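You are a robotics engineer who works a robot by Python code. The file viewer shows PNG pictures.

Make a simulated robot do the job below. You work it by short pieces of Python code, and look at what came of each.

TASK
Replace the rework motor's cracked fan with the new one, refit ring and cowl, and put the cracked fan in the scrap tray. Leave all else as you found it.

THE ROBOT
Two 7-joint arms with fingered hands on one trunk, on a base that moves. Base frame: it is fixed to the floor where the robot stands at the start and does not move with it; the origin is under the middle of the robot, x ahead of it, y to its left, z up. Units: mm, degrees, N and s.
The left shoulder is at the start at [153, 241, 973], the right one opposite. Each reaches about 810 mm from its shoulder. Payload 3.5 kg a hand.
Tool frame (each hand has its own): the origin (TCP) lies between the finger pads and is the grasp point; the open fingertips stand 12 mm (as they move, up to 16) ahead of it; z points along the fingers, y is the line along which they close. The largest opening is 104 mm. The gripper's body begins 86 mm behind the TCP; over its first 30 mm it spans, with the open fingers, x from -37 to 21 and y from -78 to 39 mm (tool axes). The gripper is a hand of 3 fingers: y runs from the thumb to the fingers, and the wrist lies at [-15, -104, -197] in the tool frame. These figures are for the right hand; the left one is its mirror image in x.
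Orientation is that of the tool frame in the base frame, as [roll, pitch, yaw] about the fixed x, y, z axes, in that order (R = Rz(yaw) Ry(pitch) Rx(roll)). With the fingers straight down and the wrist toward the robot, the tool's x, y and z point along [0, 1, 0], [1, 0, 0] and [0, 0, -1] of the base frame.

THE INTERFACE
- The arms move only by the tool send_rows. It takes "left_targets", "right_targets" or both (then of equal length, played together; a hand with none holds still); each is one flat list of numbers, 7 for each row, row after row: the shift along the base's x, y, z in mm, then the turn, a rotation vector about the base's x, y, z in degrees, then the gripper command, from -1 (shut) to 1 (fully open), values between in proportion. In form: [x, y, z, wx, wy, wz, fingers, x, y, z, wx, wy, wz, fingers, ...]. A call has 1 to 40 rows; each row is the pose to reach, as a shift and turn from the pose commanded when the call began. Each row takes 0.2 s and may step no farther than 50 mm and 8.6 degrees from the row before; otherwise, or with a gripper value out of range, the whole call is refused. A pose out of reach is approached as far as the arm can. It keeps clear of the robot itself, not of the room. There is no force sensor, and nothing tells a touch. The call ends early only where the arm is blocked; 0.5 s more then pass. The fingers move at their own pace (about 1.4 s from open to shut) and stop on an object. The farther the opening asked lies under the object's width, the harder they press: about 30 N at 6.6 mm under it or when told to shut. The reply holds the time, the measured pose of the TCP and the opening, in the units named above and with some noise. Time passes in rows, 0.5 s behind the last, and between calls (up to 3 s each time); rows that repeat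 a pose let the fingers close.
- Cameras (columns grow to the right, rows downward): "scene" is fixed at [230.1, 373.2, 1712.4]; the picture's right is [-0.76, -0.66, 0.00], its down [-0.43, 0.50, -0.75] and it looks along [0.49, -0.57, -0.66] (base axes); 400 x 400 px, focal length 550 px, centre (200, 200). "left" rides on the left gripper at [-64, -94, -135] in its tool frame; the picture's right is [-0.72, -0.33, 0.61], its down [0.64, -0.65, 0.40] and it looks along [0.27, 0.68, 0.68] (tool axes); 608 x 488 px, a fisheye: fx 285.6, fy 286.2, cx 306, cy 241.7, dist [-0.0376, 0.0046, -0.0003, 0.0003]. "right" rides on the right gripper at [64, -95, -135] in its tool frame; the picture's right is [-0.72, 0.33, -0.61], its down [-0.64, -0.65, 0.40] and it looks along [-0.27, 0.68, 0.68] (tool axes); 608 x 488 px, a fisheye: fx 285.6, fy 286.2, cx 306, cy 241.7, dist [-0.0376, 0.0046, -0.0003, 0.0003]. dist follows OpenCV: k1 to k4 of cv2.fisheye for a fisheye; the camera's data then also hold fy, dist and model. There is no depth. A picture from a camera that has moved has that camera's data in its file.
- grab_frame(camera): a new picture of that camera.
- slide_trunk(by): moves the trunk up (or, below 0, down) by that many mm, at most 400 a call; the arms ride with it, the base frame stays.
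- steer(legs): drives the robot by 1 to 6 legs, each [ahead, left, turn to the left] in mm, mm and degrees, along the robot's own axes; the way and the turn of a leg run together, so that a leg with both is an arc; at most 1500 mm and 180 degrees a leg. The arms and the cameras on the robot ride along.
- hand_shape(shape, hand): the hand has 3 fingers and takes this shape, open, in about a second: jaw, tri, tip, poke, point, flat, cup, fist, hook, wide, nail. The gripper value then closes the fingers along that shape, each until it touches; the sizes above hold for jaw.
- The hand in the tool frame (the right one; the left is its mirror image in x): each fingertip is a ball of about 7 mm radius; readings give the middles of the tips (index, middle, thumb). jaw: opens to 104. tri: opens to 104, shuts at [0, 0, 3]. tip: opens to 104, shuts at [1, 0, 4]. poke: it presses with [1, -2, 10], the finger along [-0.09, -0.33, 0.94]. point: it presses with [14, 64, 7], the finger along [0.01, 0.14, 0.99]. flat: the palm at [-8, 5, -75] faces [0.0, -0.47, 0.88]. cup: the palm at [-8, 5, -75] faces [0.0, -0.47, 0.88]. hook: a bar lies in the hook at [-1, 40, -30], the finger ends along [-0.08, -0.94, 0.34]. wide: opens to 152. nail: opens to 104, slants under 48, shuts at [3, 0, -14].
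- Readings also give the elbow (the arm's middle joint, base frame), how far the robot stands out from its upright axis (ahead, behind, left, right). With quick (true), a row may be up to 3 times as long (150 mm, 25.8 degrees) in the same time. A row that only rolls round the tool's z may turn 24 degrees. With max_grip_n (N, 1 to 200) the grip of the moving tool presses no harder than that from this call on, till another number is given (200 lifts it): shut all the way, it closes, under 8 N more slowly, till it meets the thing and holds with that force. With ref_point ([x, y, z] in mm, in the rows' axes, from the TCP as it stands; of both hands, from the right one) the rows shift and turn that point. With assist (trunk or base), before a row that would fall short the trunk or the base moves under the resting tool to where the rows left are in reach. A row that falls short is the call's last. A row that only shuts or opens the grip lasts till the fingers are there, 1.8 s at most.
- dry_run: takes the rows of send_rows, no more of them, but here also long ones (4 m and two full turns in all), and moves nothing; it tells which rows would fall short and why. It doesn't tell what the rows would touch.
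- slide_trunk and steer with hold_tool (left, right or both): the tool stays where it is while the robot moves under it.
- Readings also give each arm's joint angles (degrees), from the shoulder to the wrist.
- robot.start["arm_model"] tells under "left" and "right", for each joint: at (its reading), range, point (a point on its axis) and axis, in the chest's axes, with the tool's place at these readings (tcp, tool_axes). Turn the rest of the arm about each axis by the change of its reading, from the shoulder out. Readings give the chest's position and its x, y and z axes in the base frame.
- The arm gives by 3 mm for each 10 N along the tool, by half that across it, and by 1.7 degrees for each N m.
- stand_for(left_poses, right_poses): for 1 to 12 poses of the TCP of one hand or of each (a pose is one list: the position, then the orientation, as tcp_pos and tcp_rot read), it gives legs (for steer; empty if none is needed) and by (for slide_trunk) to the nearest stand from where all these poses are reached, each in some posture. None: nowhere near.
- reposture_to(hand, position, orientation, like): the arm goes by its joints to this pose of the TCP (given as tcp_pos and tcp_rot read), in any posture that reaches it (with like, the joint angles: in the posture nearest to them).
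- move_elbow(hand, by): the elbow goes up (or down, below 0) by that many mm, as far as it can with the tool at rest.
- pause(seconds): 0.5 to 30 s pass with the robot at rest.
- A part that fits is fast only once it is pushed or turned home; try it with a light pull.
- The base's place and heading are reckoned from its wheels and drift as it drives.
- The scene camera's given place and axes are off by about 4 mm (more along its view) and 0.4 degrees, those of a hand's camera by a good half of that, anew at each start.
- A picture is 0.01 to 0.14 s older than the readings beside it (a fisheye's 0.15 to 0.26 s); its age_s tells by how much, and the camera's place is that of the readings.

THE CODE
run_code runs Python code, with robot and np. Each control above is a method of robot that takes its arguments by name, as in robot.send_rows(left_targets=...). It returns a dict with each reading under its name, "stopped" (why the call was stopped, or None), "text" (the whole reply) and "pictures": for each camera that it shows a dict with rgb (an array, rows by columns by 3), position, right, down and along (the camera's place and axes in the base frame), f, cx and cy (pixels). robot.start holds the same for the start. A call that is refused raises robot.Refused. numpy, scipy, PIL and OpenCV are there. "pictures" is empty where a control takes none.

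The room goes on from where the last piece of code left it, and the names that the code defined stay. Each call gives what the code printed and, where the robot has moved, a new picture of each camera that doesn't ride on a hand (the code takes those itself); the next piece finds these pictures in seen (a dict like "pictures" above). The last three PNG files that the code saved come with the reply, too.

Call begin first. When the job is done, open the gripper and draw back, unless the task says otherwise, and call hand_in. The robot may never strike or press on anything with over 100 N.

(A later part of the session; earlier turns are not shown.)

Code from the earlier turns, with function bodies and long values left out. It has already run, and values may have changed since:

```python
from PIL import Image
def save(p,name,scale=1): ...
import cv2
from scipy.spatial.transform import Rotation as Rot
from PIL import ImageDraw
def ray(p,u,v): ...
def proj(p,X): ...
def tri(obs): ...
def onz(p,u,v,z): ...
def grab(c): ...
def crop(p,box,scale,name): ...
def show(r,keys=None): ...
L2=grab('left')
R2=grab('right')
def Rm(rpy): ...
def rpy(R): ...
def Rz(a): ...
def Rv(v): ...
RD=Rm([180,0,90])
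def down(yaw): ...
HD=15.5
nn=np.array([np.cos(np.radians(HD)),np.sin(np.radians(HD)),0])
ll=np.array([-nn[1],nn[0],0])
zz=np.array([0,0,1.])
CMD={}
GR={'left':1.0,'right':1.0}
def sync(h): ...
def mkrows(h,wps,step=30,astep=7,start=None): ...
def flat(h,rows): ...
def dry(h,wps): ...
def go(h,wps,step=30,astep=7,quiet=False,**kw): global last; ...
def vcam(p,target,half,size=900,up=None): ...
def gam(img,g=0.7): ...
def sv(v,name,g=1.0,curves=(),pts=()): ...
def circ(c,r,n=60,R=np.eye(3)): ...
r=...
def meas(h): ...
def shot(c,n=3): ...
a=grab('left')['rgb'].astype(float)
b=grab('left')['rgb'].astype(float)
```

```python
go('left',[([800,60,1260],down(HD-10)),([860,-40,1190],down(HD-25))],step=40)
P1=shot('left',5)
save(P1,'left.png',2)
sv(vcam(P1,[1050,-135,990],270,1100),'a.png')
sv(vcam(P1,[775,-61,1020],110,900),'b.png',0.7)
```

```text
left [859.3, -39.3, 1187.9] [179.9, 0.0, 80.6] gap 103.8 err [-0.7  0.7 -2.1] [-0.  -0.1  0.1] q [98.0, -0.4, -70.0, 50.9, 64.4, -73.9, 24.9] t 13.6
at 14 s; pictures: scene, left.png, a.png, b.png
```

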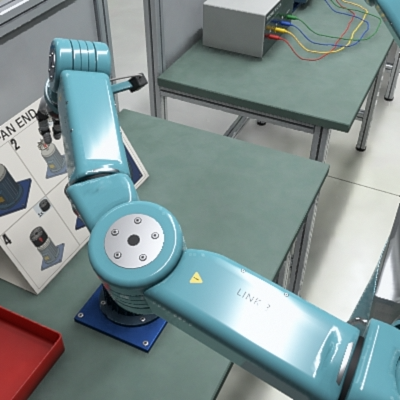

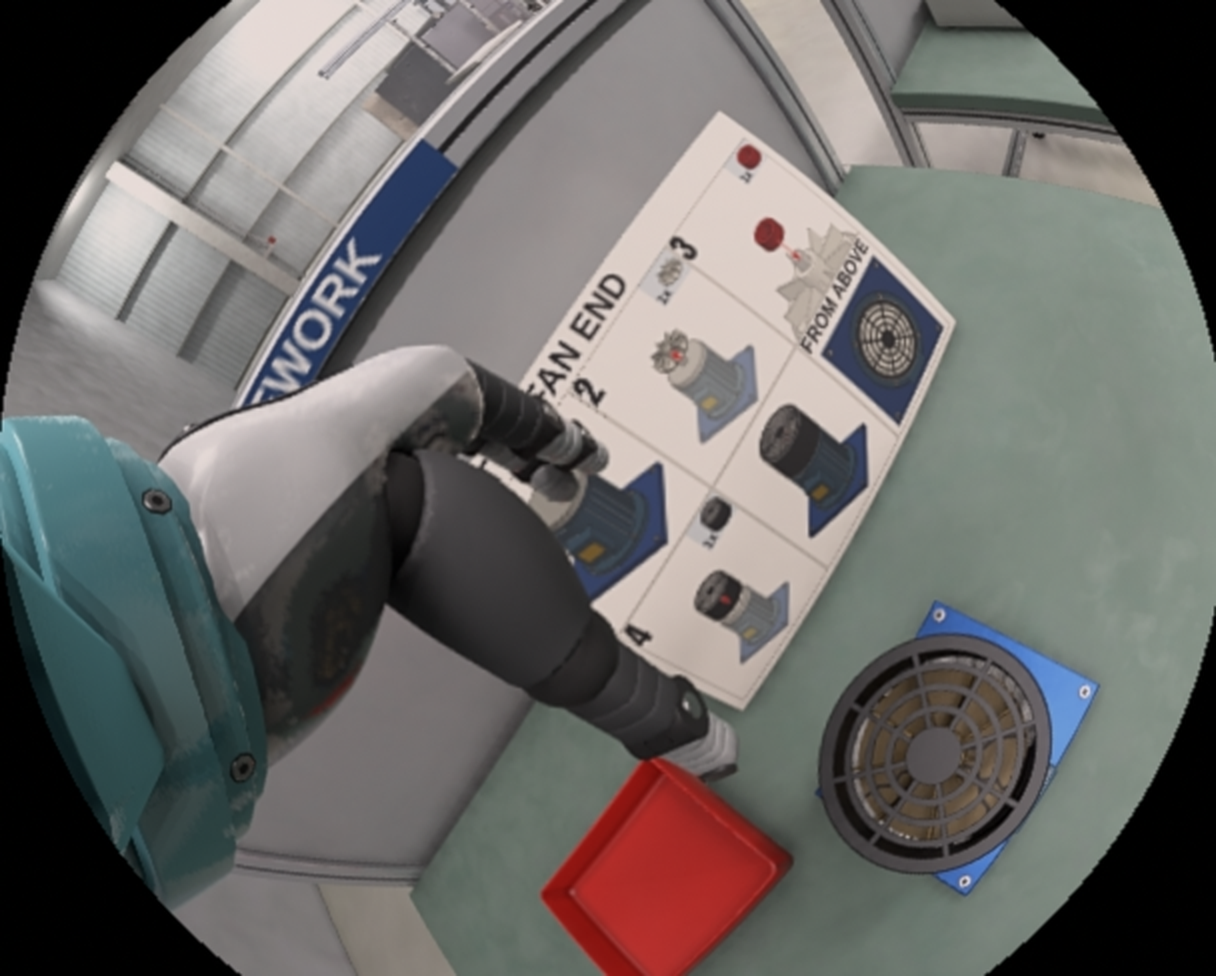

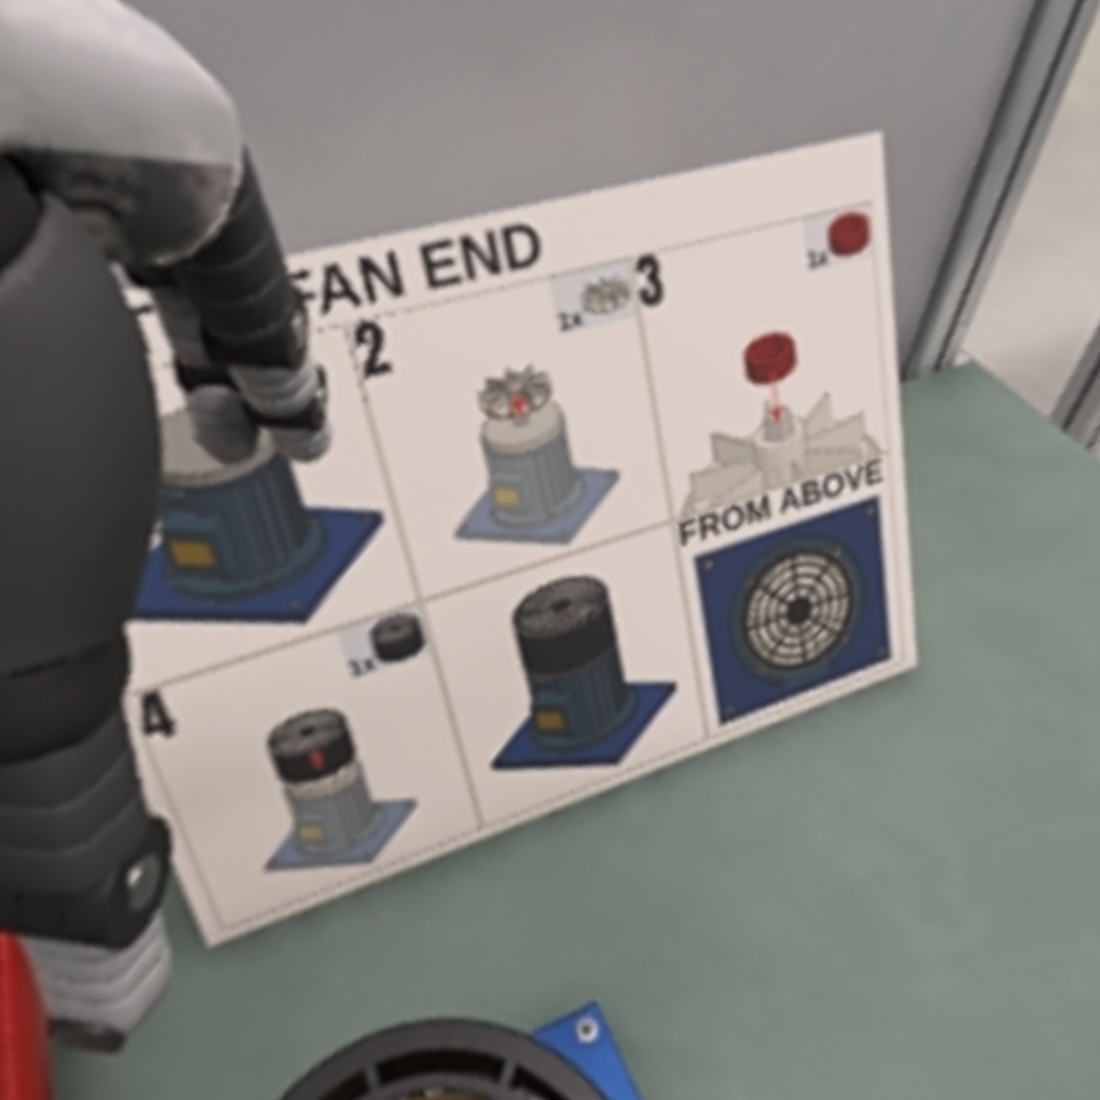

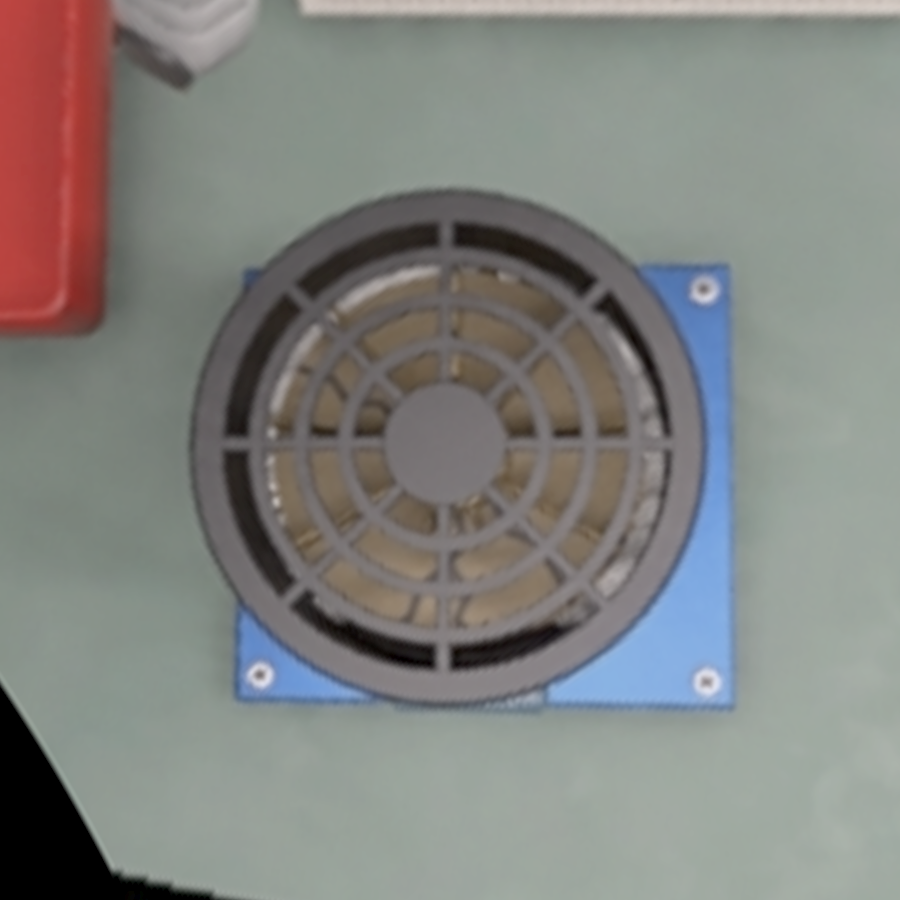

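```python
print(last['left_elbow'],last['chest position'])
VL=[P1]
for pos,yaw in [([800,20,1160],HD-10),([720,60,1130],HD-25),([680,90,1080],HD-50),([660,160,1040],HD-20),([660,300,990],HD),([700,280,990],HD-35)]:
    go('left',[(pos,down(yaw))],step=40)
    VL.append(shot('left',4))
def sheet(ps,name,cols=3,s=0.8):
    ims=[Image.fromarray(p['rgb'] if isinstance(p,dict) else p) for p in ps]; w,h=int(ims[0].width*s),int(ims[0].height*s)
    S=Image.new('RGB',(w*cols,h*((len(ims)+cols-1)//cols)))
    for i,im in enumerate(ims): S.paste(im.resize((w,h),Image.LANCZOS),((i%cols)*w,(i//cols)*h))
    S.save(name)
sheet(VL[1:],'a.png')
sv(vcam(VL[-1],[630,280,865],70,900),'b.png')
sv(vcam(VL[-2],[630,280,865],70,900),'c.png')
```

```text
[523.2, 122.7, 1304.6] [270.6, -169.4, 1277.7]
left [800.0, 20.3, 1159.6] [179.6, 0.0, 95.4] gap 103.8 err [ 0.   0.3 -0.4] [ 0.  -0.4 -0.1] q [92.8, 16.6, -72.0, 81.7, 56.1, -83.9, 51.0] t 15.1
left [719.4, 57.6, 1130.0] [179.6, -0.1, 80.7] gap 103.8 err [-0.6 -2.4  0. ] [ 0.  -0.4  0.2] q [85.6, 35.9, -69.9, 106.1, 61.8, -78.6, 42.5] t 16.6
left [679.9, 90.5, 1079.5] [179.6, -0.2, 55.4] gap 103.8 err [-0.1  0.5 -0.5] [-0.1 -0.4 -0.1] q [76.9, 47.7, -67.9, 108.1, 76.8, -65.0, 7.5] t 18.3
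left [660.0, 161.3, 1039.1] [179.8, 0.1, 85.9] gap 103.8 err [ 0.   1.3 -0.9] [-0.1 -0.2  0.4] q [69.6, 57.0, -68.2, 117.0, 55.3, -67.0, 40.4] t 20.2
left [661.0, 299.8, 990.6] [-179.9, 0.4, 105.6] gap 103.8 err [ 1.  -0.2  0.6] [-0.4 -0.   0.1] q [63.8, 65.0, -68.2, 102.8, 52.3, -57.6, 43.5] t 21.9
left [699.9, 280.1, 989.7] [179.9, 0.0, 70.5] gap 103.8 err [-0.1  0.1 -0.3] [-0.  -0.1  0. ] q [69.0, 57.2, -69.7, 83.7, 85.2, -50.8, -14.0] t 24.4
at 25 s; pictures: scene, a.png, b.png, c.png
```

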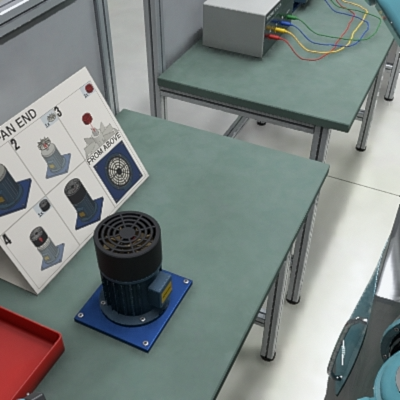

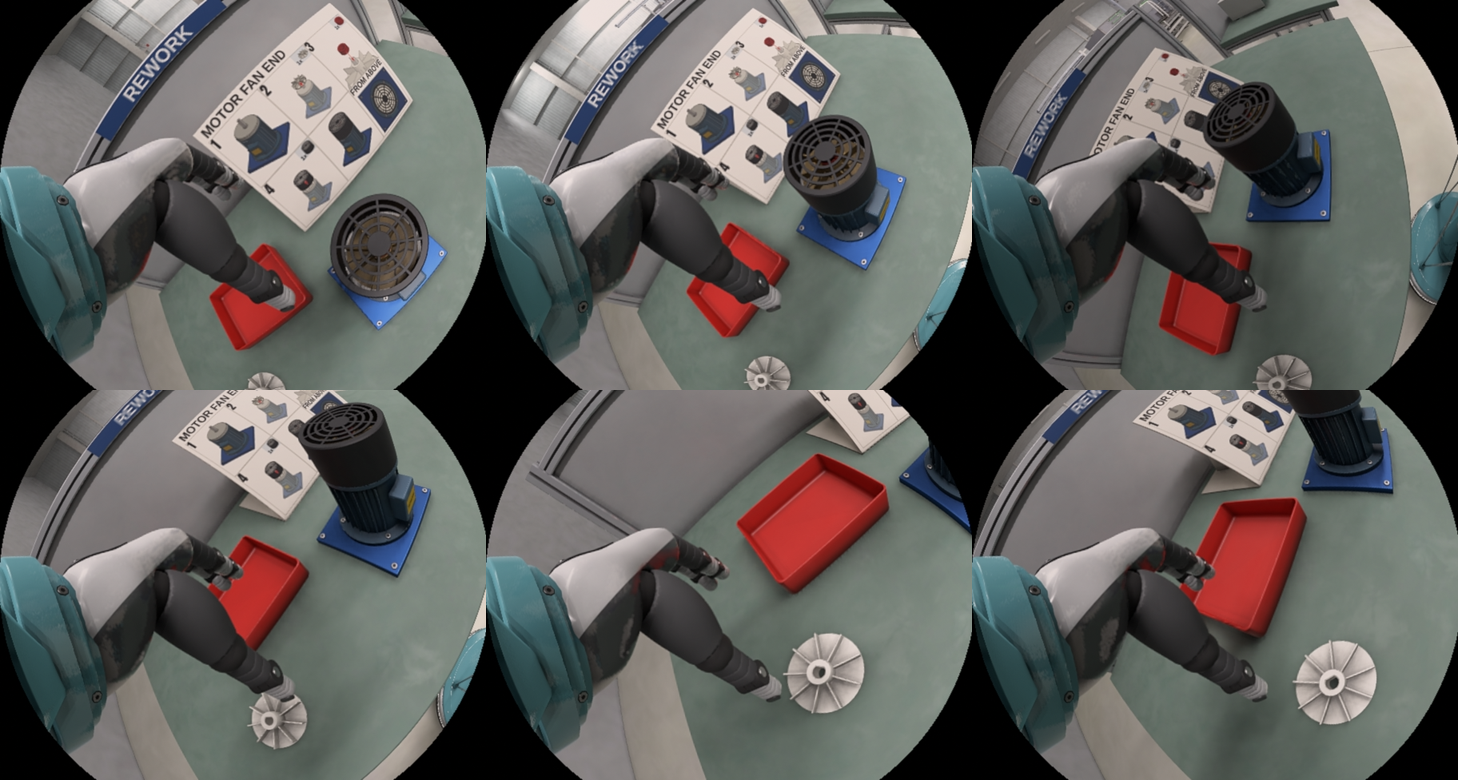

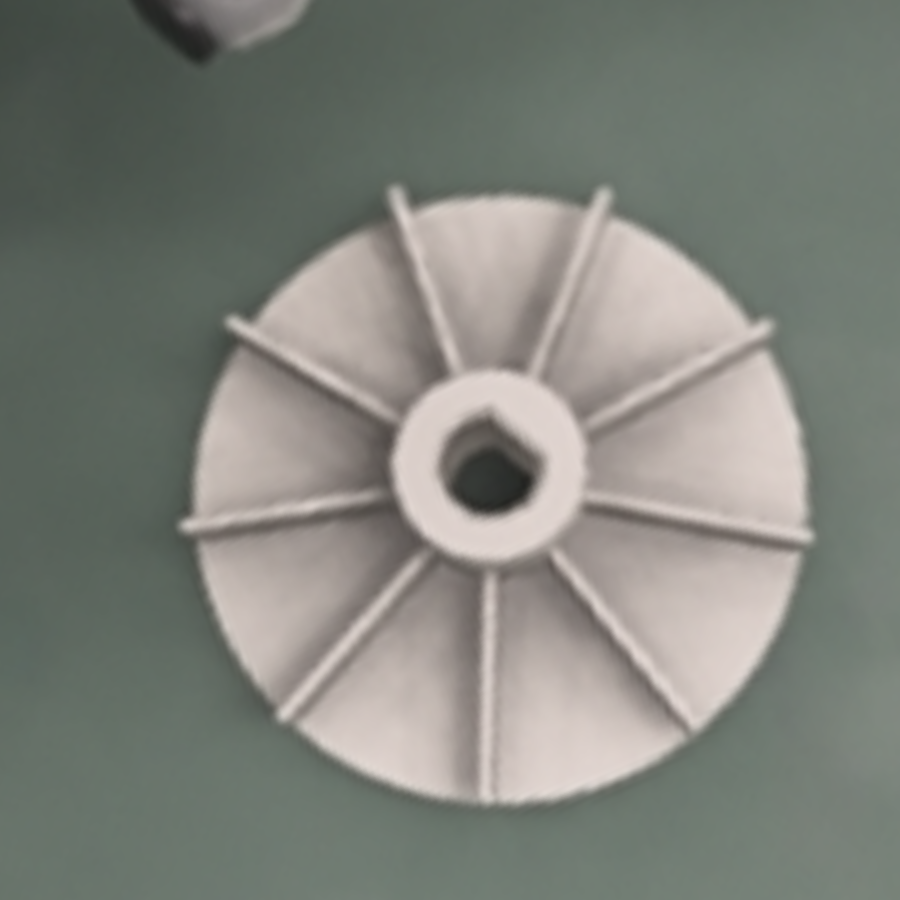

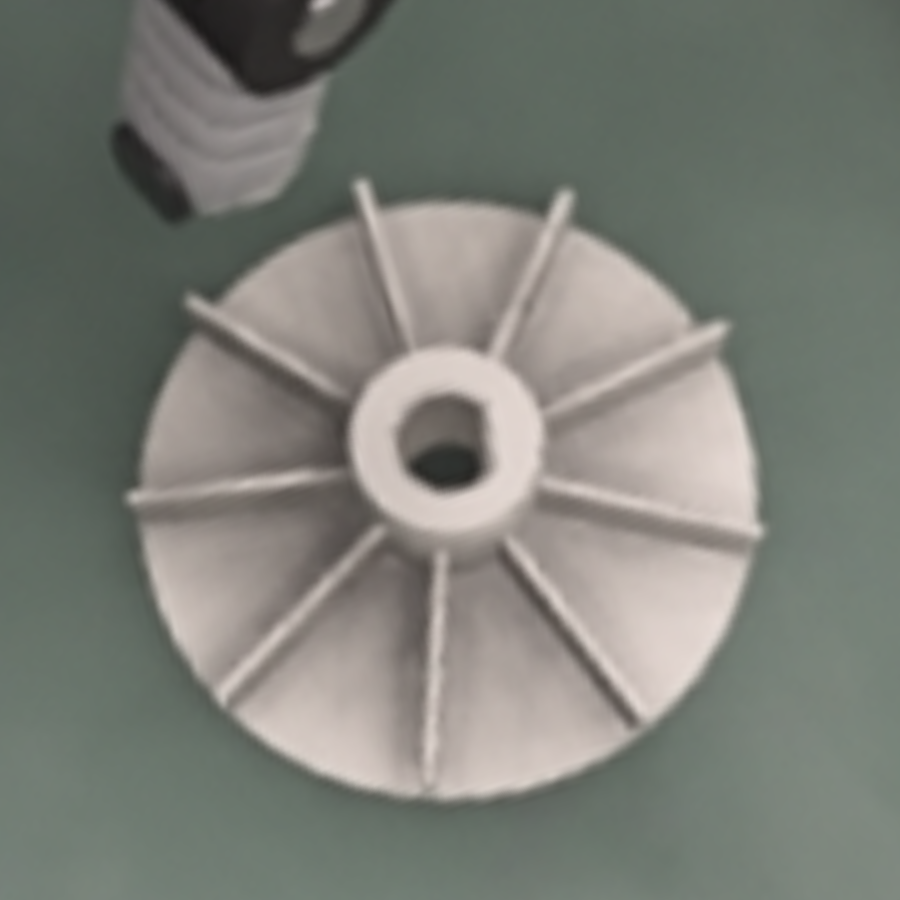

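```python
for pos,R in [([640,330,960],down(HD+20)),([640,380,950],down(HD-40))]:
    go('left',[(pos,R)],step=40)
    VL.append(shot('left',4))
VR=[]
for pos,yaw in [([850,-250,1280],HD+10),([850,-100,1190],HD+25),([800,-150,1150],HD+10),([760,-220,1110],HD+30),([780,-280,1050],HD+60),([740,-330,1020],HD+30),([800,-350,1100],HD)]:
    go('right',[(pos,down(yaw))],step=40)
    VR.append(shot('right',4))
sheet(VL[-2:]+VR,'a.png')
```

```text
left [640.9, 331.4, 960.6] [179.9, -0.3, 125.5] gap 103.8 err [0.9 1.4 0.6] [ 0.3  0.1 -0. ] q [60.8, 65.4, -70.7, 103.8, 39.7, -64.4, 67.4] t 27.6
left [640.2, 380.5, 951.2] [179.9, 0.1, 65.3] gap 103.8 err [0.2 0.5 1.2] [-0.1 -0.  -0.2] q [61.3, 63.3, -65.3, 69.0, 105.9, -52.1, -48.4] t 30.3
right [850.8, -247.8, 1280.2] [180.0, 0.0, 115.4] gap 103.7 err [0.8 2.2 0.2] [ 0.  -0.  -0.1] q [105.4, 42.1, -67.3, 86.4, 75.4, -89.7, 32.3] t 32.5
right [850.9, -100.1, 1188.2] [-179.9, 0.2, 130.5] gap 103.7 err [ 0.9 -0.1 -1.8] [-0.2 -0.1 -0. ] q [96.5, 24.2, -71.8, 77.1, 70.5, -76.1, 27.3] t 34.5
right [801.7, -148.9, 1149.4] [179.7, -0.3, 115.4] gap 103.4 err [ 1.7  1.1 -0.6] [ 0.4 -0.1 -0.1] q [92.0, 35.5, -73.7, 102.6, 60.6, -83.4, 55.0] t 36.1
right [758.9, -220.1, 1110.9] [179.8, 0.3, 135.5] gap 103.4 err [-1.1 -0.1  0.9] [-0.1 -0.4  0. ] q [84.9, 54.7, -72.4, 117.1, 69.6, -69.5, 33.3] t 37.6
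right [780.4, -280.0, 1050.9] [179.7, -0.2, 165.6] gap 103.4 err [0.4 0.  0.9] [0.3 0.1 0.1] q [75.3, 61.0, -70.4, 100.6, 96.9, -60.1, -25.7] t 39.5
right [741.3, -330.3, 1020.5] [179.7, 0.1, 135.6] gap 103.4 err [ 1.3 -0.3  0.5] [ 0.1 -0.3  0.1] q [68.1, 76.4, -72.9, 122.9, 67.8, -50.7, 20.8] t 41.4
right [801.5, -351.3, 1100.1] [180.0, 0.0, 105.4] gap 103.4 err [ 1.5 -1.3  0.1] [ 0.  -0.  -0.1] q [79.4, 69.6, -68.6, 117.6, 61.3, -73.8, 49.1] t 43.3
at 44 s; pictures: scene, a.png
```

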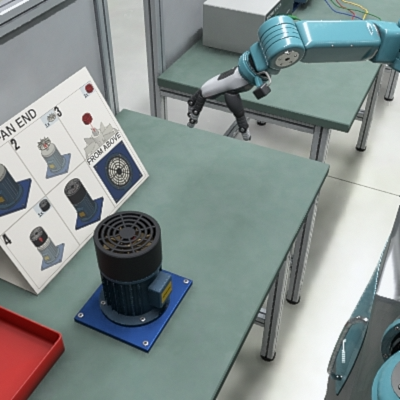

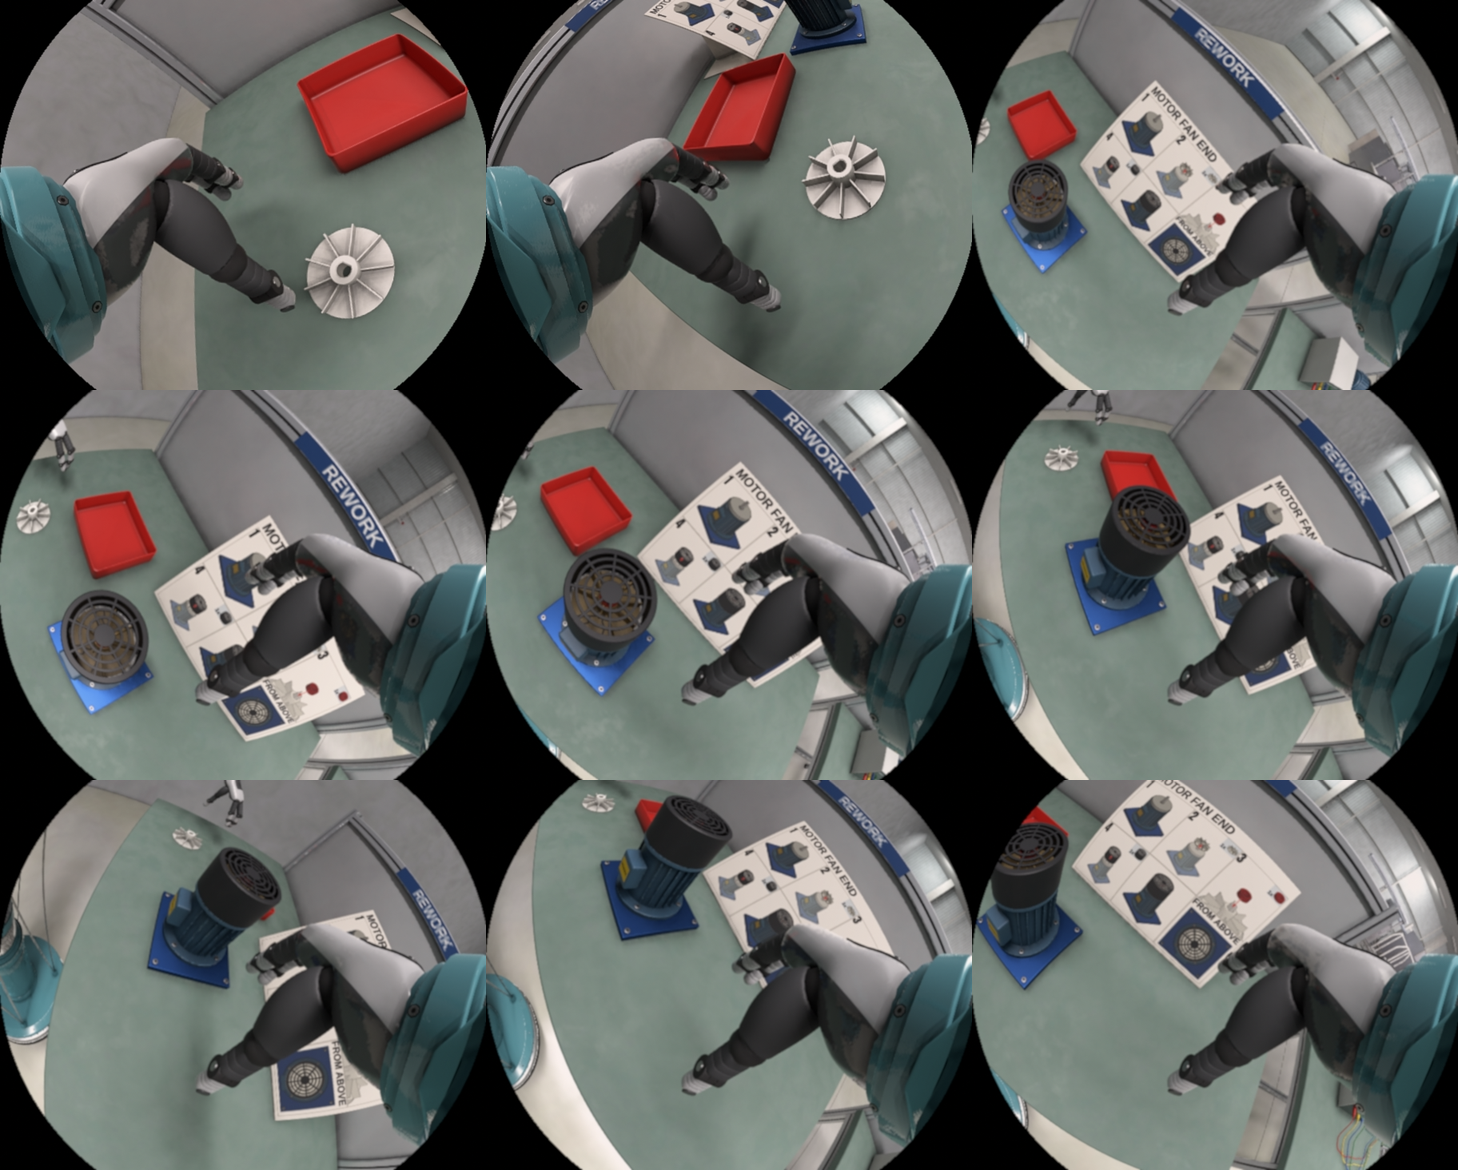

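```python
from scipy.optimize import least_squares
def ortho(p,c,half,res,ex=None,ey=None):
    ex=-ll if ex is None else ex; ey=-nn if ey is None else ey
    n=int(round(half/res)); t=np.arange(-n,n+1)*res
    X=np.array(c,float)+t[None,:,None]*ex+t[:,None,None]*ey
    uv=proj(p,X.reshape(-1,3)).reshape(2*n+1,2*n+1,2).astype(np.float32)
    return cv2.remap(p['rgb'],uv[...,0],uv[...,1],cv2.INTER_CUBIC)
def gray(a): return cv2.cvtColor(a,cv2.COLOR_RGB2GRAY).astype(np.float32)
def match(pr,p,c,half,srch,res,ex=None,ey=None,blur=1.0):
    ex=-ll if ex is None else ex; ey=-nn if ey is None else ey
    T=cv2.GaussianBlur(gray(ortho(pr,c,half,res,ex,ey)),(0,0),blur/res);I=cv2.GaussianBlur(gray(ortho(p,c,half+srch,res,ex,ey)),(0,0),blur/res)
    M=cv2.matchTemplate(I,T,cv2.TM_CCOEFF_NORMED); _,s,_,(x,y)=cv2.minMaxLoc(M)
    if x in (0,M.shape[1]-1) or y in (0,M.shape[0]-1): return None,0
    dx=(M[y,x-1]-M[y,x+1])/2/(M[y,x-1]-2*s+M[y,x+1]);dy=(M[y-1,x]-M[y+1,x])/2/(M[y-1,x]-2*s+M[y+1,x])
    m=(M.shape[0]-1)/2
    return proj(p,np.array(c)+ex*(x+dx-m)*res+ey*(y+dy-m)*res),s
print('board corners')
TL=tri([(L2,817/2,304/2),(R2,346/2,238/2)]);TR=tri([(L2,1034/2,124/2),(R2,593/2,471/2),(P1,721/2,112/2)]);BR=tri([(L2,1126/2,313/2),(R2,444/2,618/2),(P1,956/2,321/2)]);BL=tri([(L2,942/2,494/2),(R2,230/2,415/2),(P1,743/2,709/2)])
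print(TL,TR,BR,BL)
B=np.array([TL[0],TR[0],BR[0],BL[0]]);Bc=B.mean(0);bx=(B[1]-B[0]+B[2]-B[3]);bx/=np.linalg.norm(bx);by=(B[3]-B[0]+B[2]-B[1]);by-=bx*(by@bx);by/=np.linalg.norm(by)
Image.fromarray(ortho(VL[1],Bc,240,0.5,bx,by)).save('a.png')
sheet([ortho(p,[775,-61,1042],70,0.35) for p in VL[:5]+VR],'b.png',4,0.8)
sheet([ortho(p,[775,-61,865],110,0.55) for p in VL[:5]+VR],'c.png',4,0.8)
```

```text
board corners
(array([1080.3,   89. , 1120.2]), [4.7, 4.7]) (array([1177.2, -320.8, 1121.3]), [3.8, 4.2, 2.0]) (array([1033.3, -359.2,  856.6]), [3.7, 4.8, 3.1]) (array([935.6,  54.5, 854.7]), [4.1, 3.9, 0.4])
at 44 s; pictures: a.png, b.png, c.png
```

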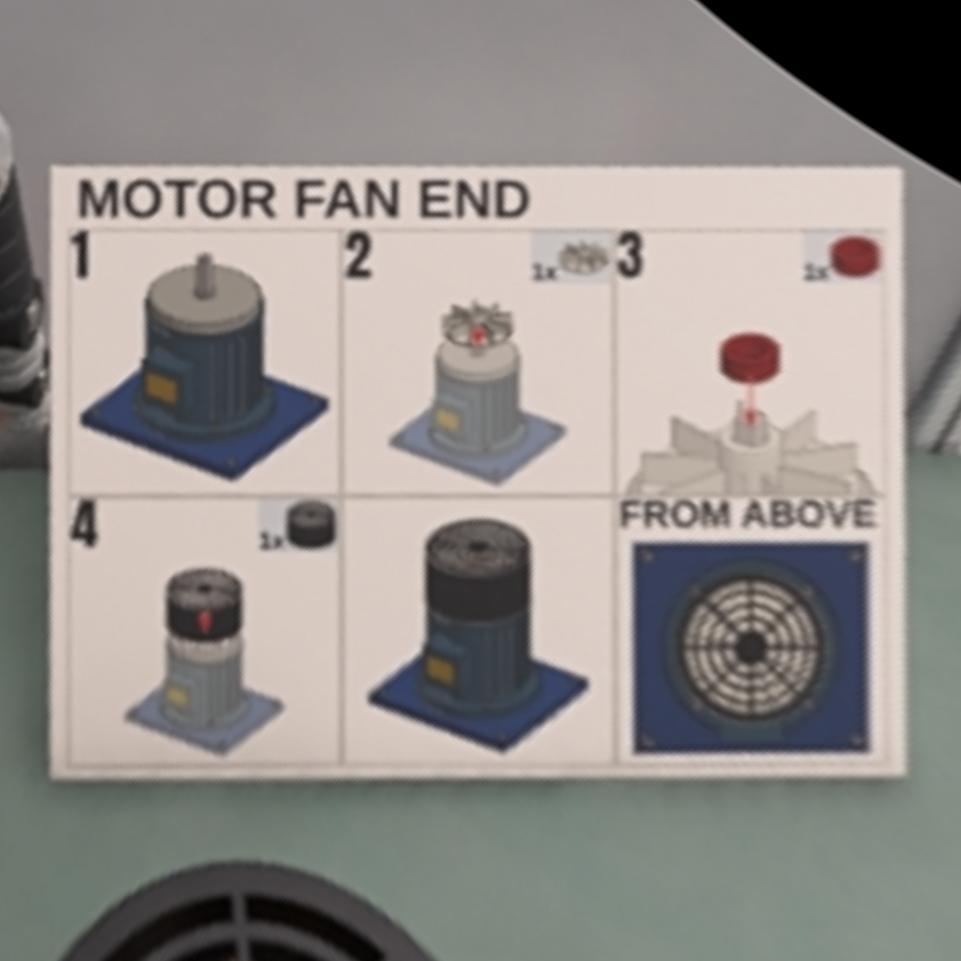

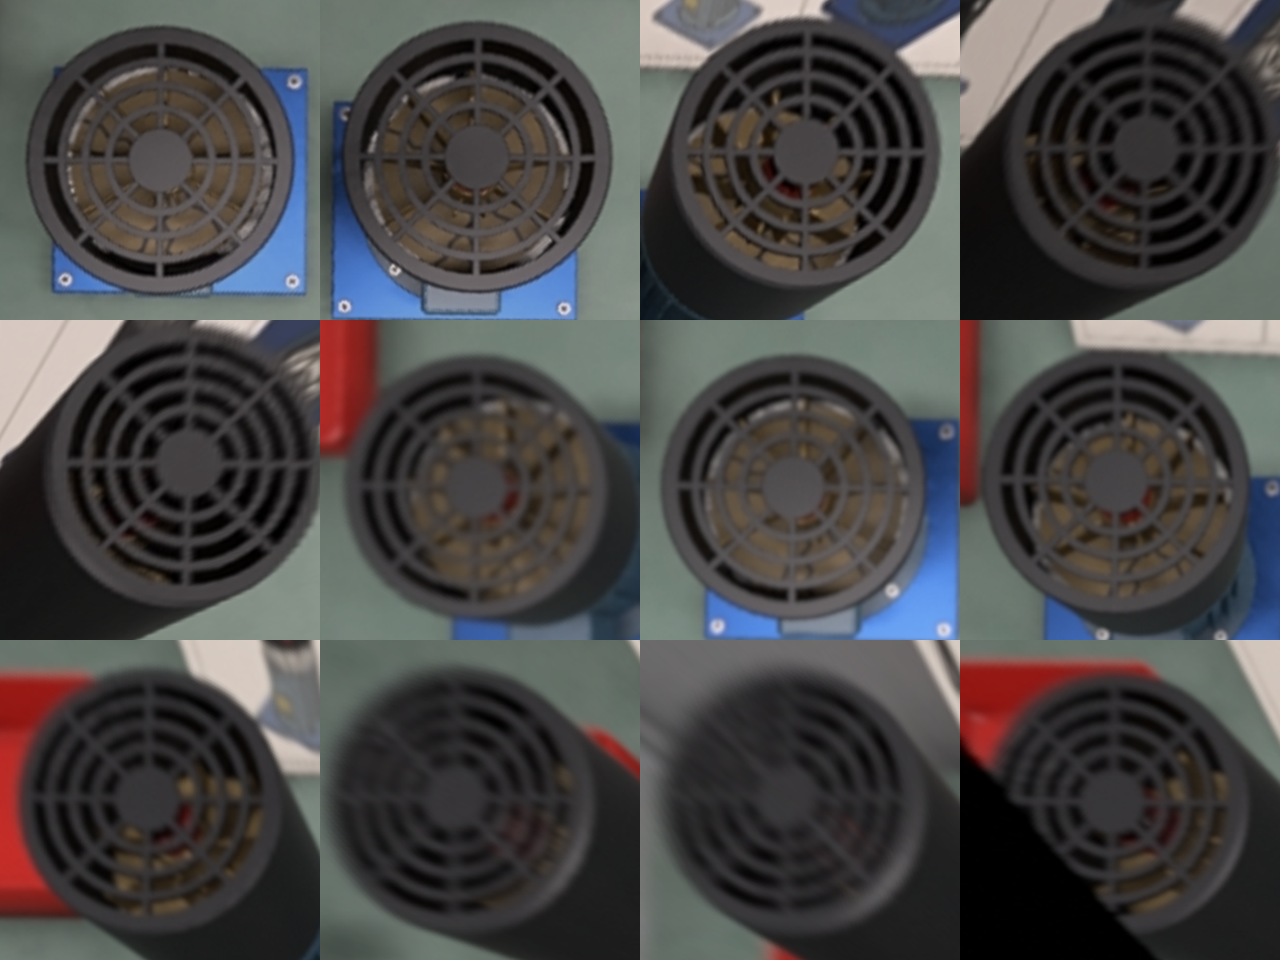

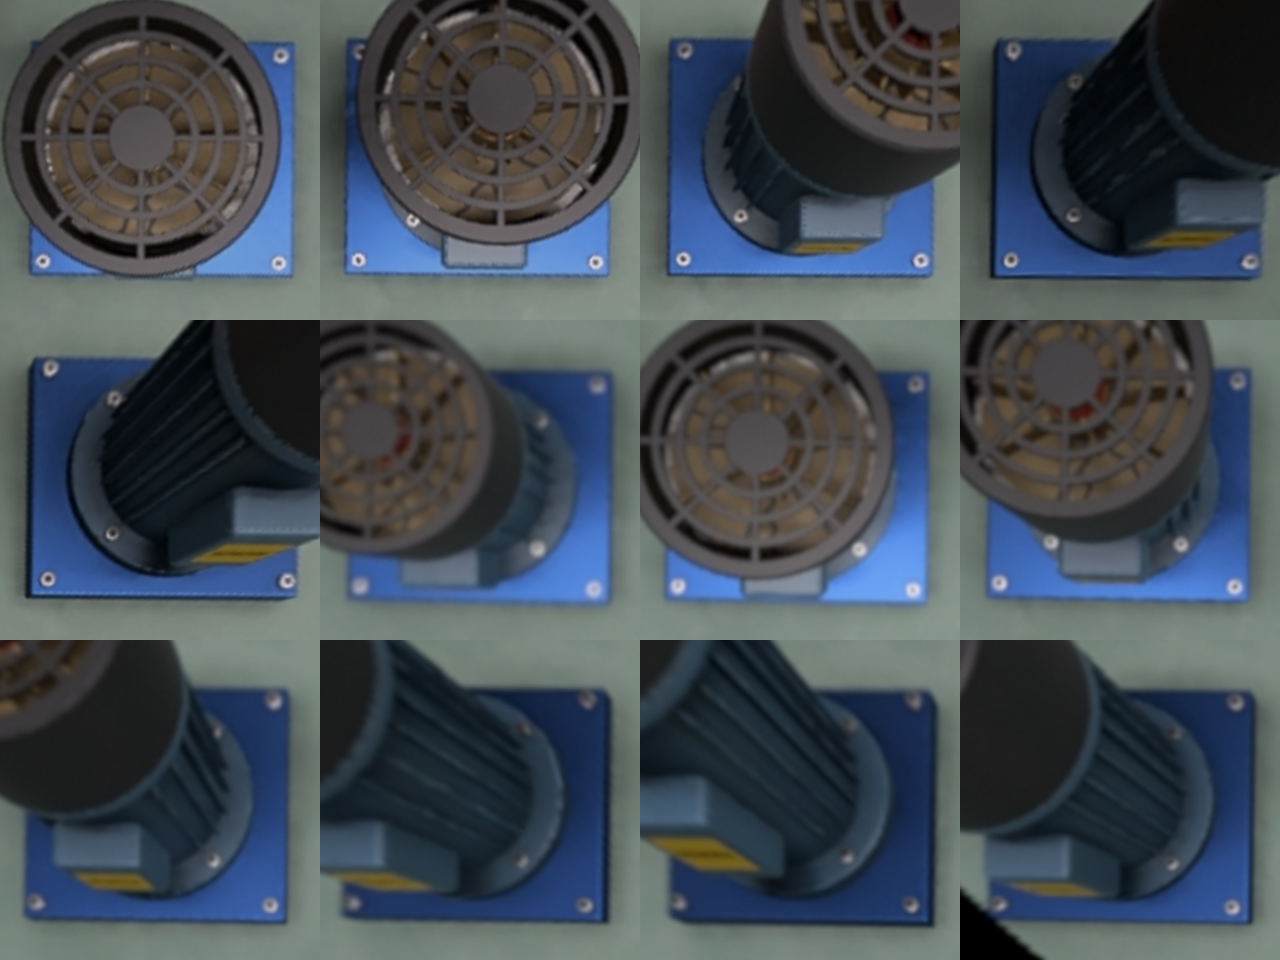

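```python
ALL=VL+VR
for p in ALL: p.setdefault('raw',(p['position'].copy(),np.stack([p['right'],p['down'],p['along']],1)))
CAL={'left':np.zeros(6),'right':np.zeros(6)}
def applycal(p,x):
    o,M=p['raw']; q=dict(p); q['position']=o+M@x[:3]; M2=M@Rv(x[3:6]); q['right'],q['down'],q['along']=M2[:,0],M2[:,1],M2[:,2]; return q
LM=[]
for (u,v) in [(110,200),(200,200),(290,200),(400,200),(500,200),(85,255),(205,285),(160,385),(360,255),(478,325),(448,420),(570,262),(632,255),(848,262),(750,360),(660,515),(750,512),(850,515),(750,648),(650,740),(858,740),(478,545),(440,668),(305,530),(85,522),(203,595),(180,695),(235,465),(500,738)]:
    LM.append(dict(X=Bc+bx*(u-480)*.5+by*(v-480)*.5,ref=1,half=18,ex=bx,ey=by,s=10,res=0.5))
C0=np.array([775,-61,1042.])
LM.append(dict(X=C0,ref=0,half=20,ex=None,ey=None,s=16,res=0.35))
def o2w(c,u,v,half=110): return np.array(c)+(-ll)*(u-160)*half/160+(-nn)*(v-160)*half/160
for (u,v,ref) in [(43,260,0),(279,263,0),(281,55,0),(45,50,2)]:
    LM.append(dict(X=o2w([775,-61,865],u,v),ref=ref,half=9,ex=None,ey=None,s=9,res=0.4))
def collect(views):
    obs=[]
    for j,l in enumerate(LM):
        for i,p in enumerate(views):
            uv=proj(p,l['X'])
            if not(15<uv[0]<593 and 15<uv[1]<473) or np.hypot(uv[0]-306,uv[1]-242)>285: continue
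            m,s=match(views[l['ref']],p,l['X'],l['half'],l['s'],l['res'],l['ex'],l['ey'],blur=1.2)
            if m is not None and s>(0.9 if j<29 else 0.7): obs.append((j,i,m))
    return obs
def BA(obs):
    X0=np.array([l['X'] for l in LM]);n=len(ALL)
    def f(x):
        c={'left':x[:6],'right':x[6:12]};X=x[12:].reshape(-1,3)
        vs=[applycal(p,c[p['cam']]) for p in ALL]
        e=[proj(vs[i],X[j])-m for j,i,m in obs]
        return np.concatenate([np.ravel(e)/0.3,x[:3]/2.5,x[3:6]/0.3,x[6:9]/2.5,x[9:12]/0.3,(X-X0).ravel()/50])
    s=least_squares(f,np.concatenate([CAL['left'],CAL['right'],X0.ravel()]),loss='soft_l1')
    e=s.fun[:2*len(obs)].reshape(-1,2)*0.3
    CAL['left']=s.x[:6];CAL['right']=s.x[6:12]
    for l,X in zip(LM,s.x[12:].reshape(-1,3)): l['X']=X
    print(len(obs),'med',np.median(np.linalg.norm(e,axis=1)),CAL)
    for i in range(n):
        k=[a for a,o in enumerate(obs) if o[1]==i]
        if k: print(i,len(k),e[k].mean(0).round(2),e[k].std(0).round(2))
np.set_printoptions(precision=2,suppress=True)
obs=collect(ALL);BA(obs)
XB=np.array([l['X'] for l in LM[:29]]);nb=np.linalg.svd(XB-XB.mean(0))[2][2];print(((XB-XB.mean(0))@nb))
print([l['X'] for l in LM[29:]])
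```

```text
267 med 0.3442958729409779 {'left': array([ 0.58,  4.46, -2.99, -0.13,  0.37,  0.14]), 'right': array([-0.09,  1.62, -4.89,  0.49, -0.1 ,  0.01])}
0 26 [-0.08  0.17] [0.17 0.18]
1 31 [0.07 0.04] [0.14 0.16]
2 30 [ 0.25 -0.51] [0.11 0.19]
3 21 [0.   0.04] [0.23 0.16]
4 19 [-0.71  0.14] [0.16 0.16]
5 2 [-0.2   0.28] [0.15 0.22]
9 25 [-0.08 -0.01] [0.11 0.13]
10 17 [ 0.39 -0.28] [0.14 0.14]
11 19 [-0.9   0.26] [0.13 0.16]
12 17 [0.03 0.44] [0.25 0.2 ]
13 8 [-0.18  0.27] [0.28 0.17]
14 23 [ 0.01 -0.36] [0.22 0.19]
15 29 [ 0.19 -0.05] [0.11 0.16]
[ 1.09  0.79  0.2  -0.57 -0.56  1.   -0.19 -0.87  0.03 -0.64 -0.63 -0.62
 -0.36  0.13 -0.18  0.15  0.72  0.92  0.65 -0.6   0.58 -0.71 -1.49 -0.07
  0.31 -0.18  0.04  0.27  0.78]
[array([ 768.47,  -59.2 , 1048.25]), array([680.17,   0.06, 871.45]), array([ 720.65, -155.21,  871.32]), array([ 856.12, -119.07,  871.72]), array([812.95,  36.07, 875.06])]
at 44 s; pictures: none, as the robot has not moved
```

```python
def tilt(yaw,fwd,side=0):
    # fwd>0: fingers point forward (along heading yaw); side>0: fingers point to the left
    return Rz(yaw)@Rv([side,0,0])@Rv([0,-fwd,0])@RD
NEW=[]
for h,pos,R in [('right',[850,-260,1130],tilt(HD+10,-20,20)),('right',[840,-280,1000],tilt(HD+20,25,15)),('right',[800,-330,1100],tilt(HD+20,0,-15)),('right',[760,-400,1130],down(HD+10)),
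                ('left',[680,250,1100],down(HD-20)),('left',[780,150,1130],tilt(HD-15,-20,-20)),('left',[760,160,1020],tilt(HD-25,25,-15)),('left',[740,170,1100],tilt(HD-25,0,15)),('left',[700,260,1120],down(HD-20))]:
    go(h,[(pos,R)],step=40)
    p=shot(h,4);p['raw']=(p['position'].copy(),np.stack([p['right'],p['down'],p['along']],1));NEW.append(p)
sheet(NEW,'a.png')
ALL=VL+VR+NEW
obs=collect([applycal(p,CAL[p['cam']]) for p in ALL])
def BA2(obs,intr=True):
    X0=np.array([l['X'] for l in LM]);n=len(ALL);m=len(LM)
    J=np.array([o[0] for o in obs]);I=np.array([o[1] for o in obs]);Mx=np.array([o[2] for o in obs])
    def f(x):
        c={'left':x[:9],'right':x[9:18]};X=x[18:18+3*m].reshape(-1,3);d=x[18+3*m:].reshape(-1,6)
        e=np.zeros((len(obs),2))
        for i,p in enumerate(ALL):
            k=I==i
            if k.any():
                cc=c[p['cam']];q=applycal(p,cc[:6]+d[i]);q['f']+=cc[6];q['fy']+=cc[6];q['cx']+=cc[7];q['cy']+=cc[8]
                e[k]=proj(q,X[J[k]])-Mx[k]
        w=np.array([2.5,2.5,2.5,.25,.25,.25]+([1,1,1] if intr else [.001]*3))
        return np.concatenate([e.ravel()/0.2,x[:9]/w,x[9:18]/w,(X-X0).ravel()/50,(d/np.array([.7,.7,.7,.1,.1,.1])).ravel()])
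    s=least_squares(f,np.concatenate([np.zeros(18),X0.ravel(),np.zeros(6*n)]),loss='soft_l1',f_scale=2)
    e=s.fun[:2*len(obs)].reshape(-1,2)*0.2
    print('med',np.median(np.linalg.norm(e,axis=1)),s.cost,s.x[:9],s.x[9:18]);print(s.x[18:18+3*m].reshape(-1,3)[29:]);print(s.x[18+3*m:].reshape(-1,6).std(0))
    return s.x
x1=BA2(obs,True);x2=BA2(obs,False)
```

```text
right [852.8, -260.4, 1128.9] [-159.8, -20.2, 115.4] gap 103.4 err [ 2.8 -0.4 -1.1] [ 0.1  0.3 -0. ] q [86.6, 41.4, -64.4, 68.4, 91.1, -85.0, 18.5] t 45.4
right [840.3, -280.4, 1000.8] [155.0, -15.3, 125.4] gap 103.4 err [ 0.3 -0.4  0.8] [ 0.2  0.2 -0.1] q [46.8, 65.9, -59.8, 105.0, 46.9, -19.5, 41.7] t 47.8
right [800.9, -329.0, 1100.2] [179.9, 15.0, 125.6] gap 103.4 err [0.9 1.  0.2] [ 0.1 -0.1  0.1] q [74.3, 63.8, -62.9, 119.9, 55.6, -77.6, 28.8] t 50.5
right [760.0, -400.6, 1132.5] [179.9, -0.2, 115.3] gap 103.4 err [ 0.  -0.6  2.5] [ 0.2 -0.  -0.2] q [71.8, 83.6, -55.5, 123.4, 76.0, -69.1, 31.6] t 52.1
left [680.9, 250.7, 1101.6] [179.9, -0.2, 85.5] gap 103.8 err [0.9 0.7 1.6] [ 0.2 -0.1 -0. ] q [81.0, 62.0, -68.9, 102.8, 73.2, -65.5, 20.6] t 54.3
left [780.1, 150.3, 1132.1] [-160.0, 20.0, 90.8] gap 103.8 err [0.1 0.3 2.1] [-0.   0.   0.3] q [92.3, 24.3, -69.0, 48.3, 91.7, -83.8, 11.1] t 56.4
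left [760.3, 160.0, 1019.3] [154.8, 15.0, 80.4] gap 103.8 err [ 0.3  0.  -0.7] [-0.  -0.2 -0. ] q [58.2, 53.2, -65.3, 97.8, 52.8, -25.3, 34.6] t 58.9
left [740.5, 170.1, 1099.8] [-179.7, -15.0, 80.4] gap 103.8 err [ 0.5  0.1 -0.2] [ 0.   0.3 -0. ] q [84.1, 42.5, -72.8, 100.7, 54.1, -75.8, 27.0] t 60.9
left [700.3, 260.2, 1121.0] [179.8, -0.1, 85.6] gap 103.8 err [0.3 0.2 1. ] [ 0.1 -0.2  0.1] q [80.4, 58.0, -63.2, 96.1, 74.1, -69.6, 15.9] t 62.7
med 0.06432026076511066 161.77225541812928 [ 0.41  2.52 -1.63 -0.2   0.41  0.19 -0.81  0.68 -0.23] [ 0.54  0.79 -3.93  0.3   0.05 -0.05 -0.56  0.62  0.53]
[[ 769.6   -59.23 1049.35]
 [ 680.05    0.13  873.74]
 [ 720.72 -155.04  873.3 ]
 [ 855.74 -118.81  872.48]
 [ 815.32   35.13  873.57]]
[0.46 0.36 0.4  0.05 0.05 0.05]
med 0.06817840224033303 167.8483950166253 [ 0.37  2.79 -2.27 -0.17  0.34  0.16 -0.    0.    0.  ] [ 0.39  0.88 -4.21  0.42 -0.08 -0.05 -0.    0.    0.  ]
[[ 769.59  -59.44 1049.23]
 [ 680.29   -0.22  873.57]
 [ 720.92 -155.17  873.32]
 [ 855.68 -118.9   872.58]
 [ 815.36   34.79  873.63]]
[0.47 0.36 0.43 0.05 0.05 0.05]
at 63 s; pictures: scene, a.png
```

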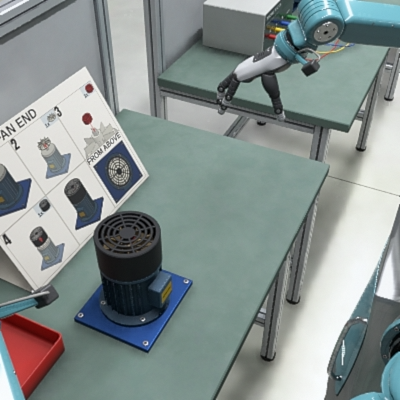

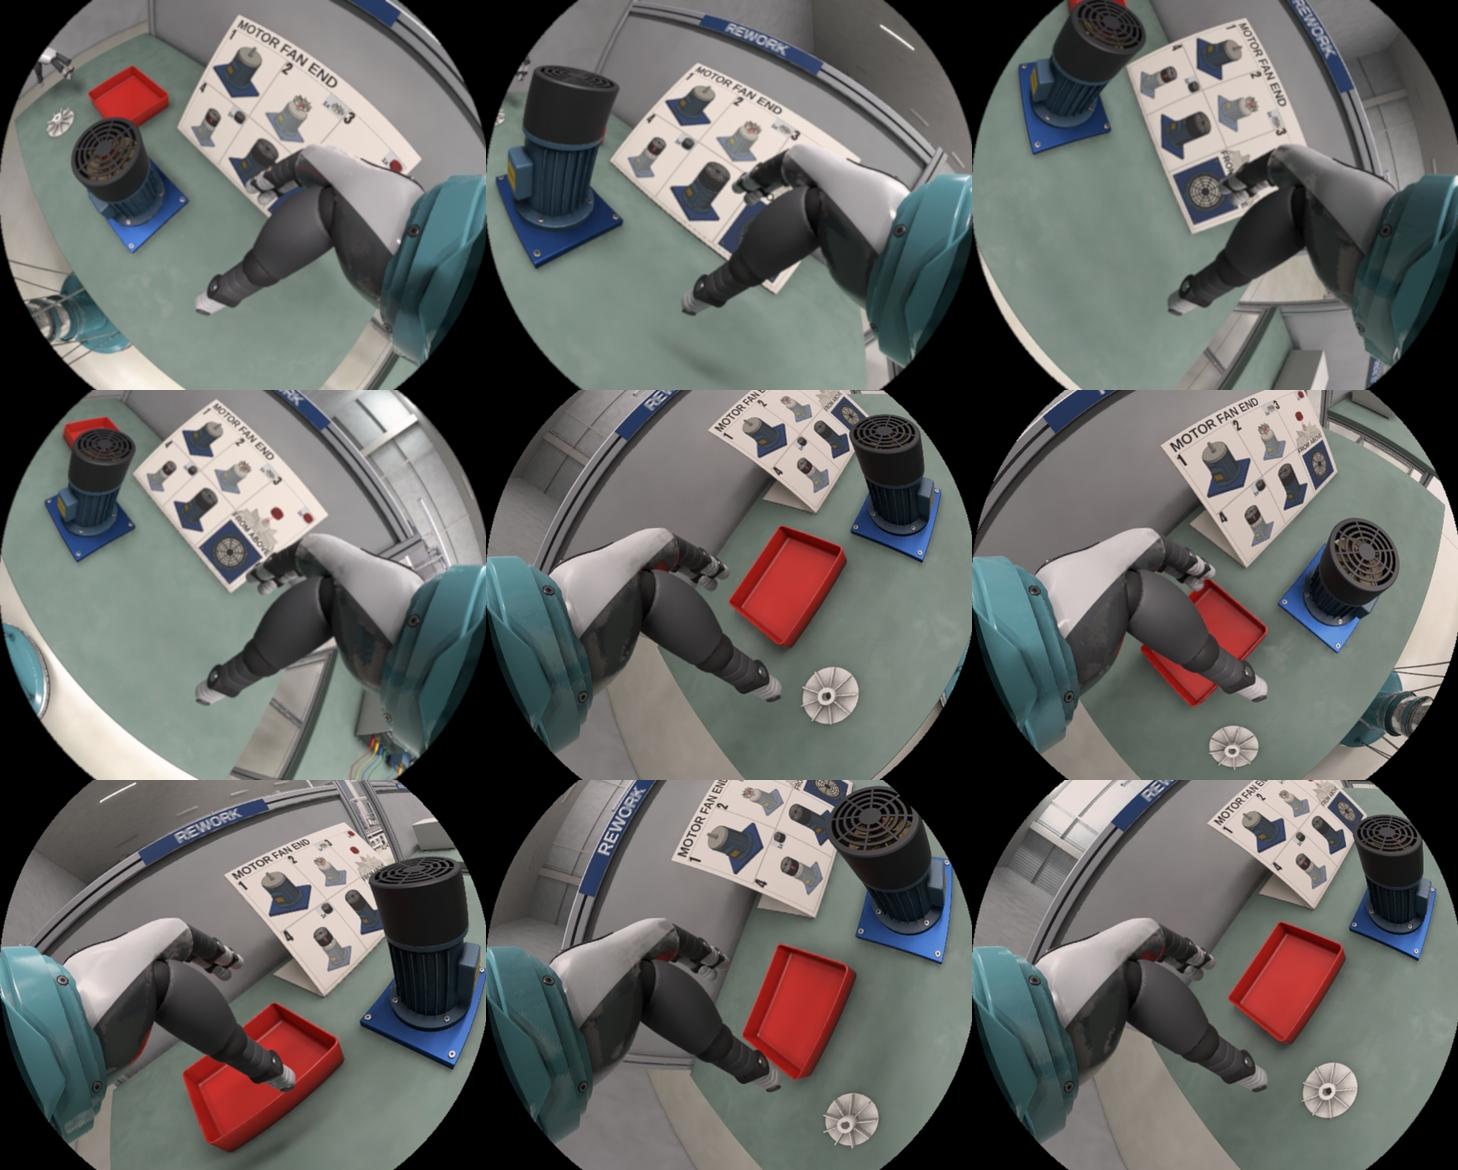

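```python
CAL={'left':x2[:6].copy(),'right':x2[9:15].copy()}
m=len(LM)
for l,X in zip(LM,x2[18:18+3*m].reshape(-1,3)): l['X']=X
dv=x2[18+3*m:].reshape(-1,6)
AV=[applycal(p,CAL[p['cam']]+d) for p,d in zip(ALL,dv)]
_shot=shot
def look(c,n=4):
    p=_shot(c,n);p['raw']=(p['position'].copy(),np.stack([p['right'],p['down'],p['along']],1))
    return applycal(p,CAL[c]) if c in CAL else p
def drawon(v,curves=(),pts=(),g=1.0,col=(0,255,0)):
    im=Image.fromarray(gam(v['rgb'],g)); d=ImageDraw.Draw(im)
    for c in curves:
        for q in np.atleast_2d(proj(v,c)): d.ellipse([q[0]-1,q[1]-1,q[0]+1,q[1]+1],fill=col)
    for c in pts:
        q=proj(v,c); d.line([q[0]-6,q[1],q[0]+6,q[1]],fill=(255,0,255)); d.line([q[0],q[1]-6,q[0],q[1]+6],fill=(255,0,255))
    return np.array(im)
MC=np.array([768.5,-59.6,0])
print(np.mean([l['X'] for l in LM[30:]],0))
cs=[circ(MC+[0,0,1049],57.5),circ(MC+[0,0,990],57.5)]
sheet([drawon(vcam(AV[i],MC+[0,0,1010],90,700),cs,g=0.5) for i in [0,3,17,22]],'a.png',2,1)
FC=np.array([628,280,0.])
sheet([drawon(vcam(AV[i],FC+[0,0,875],65,700),[],[FC+[0,0,890]]) for i in [5,6,7,8]],'b.png',2,1)
```

```text
[768.06 -59.88 873.27]
at 63 s; pictures: a.png, b.png
```

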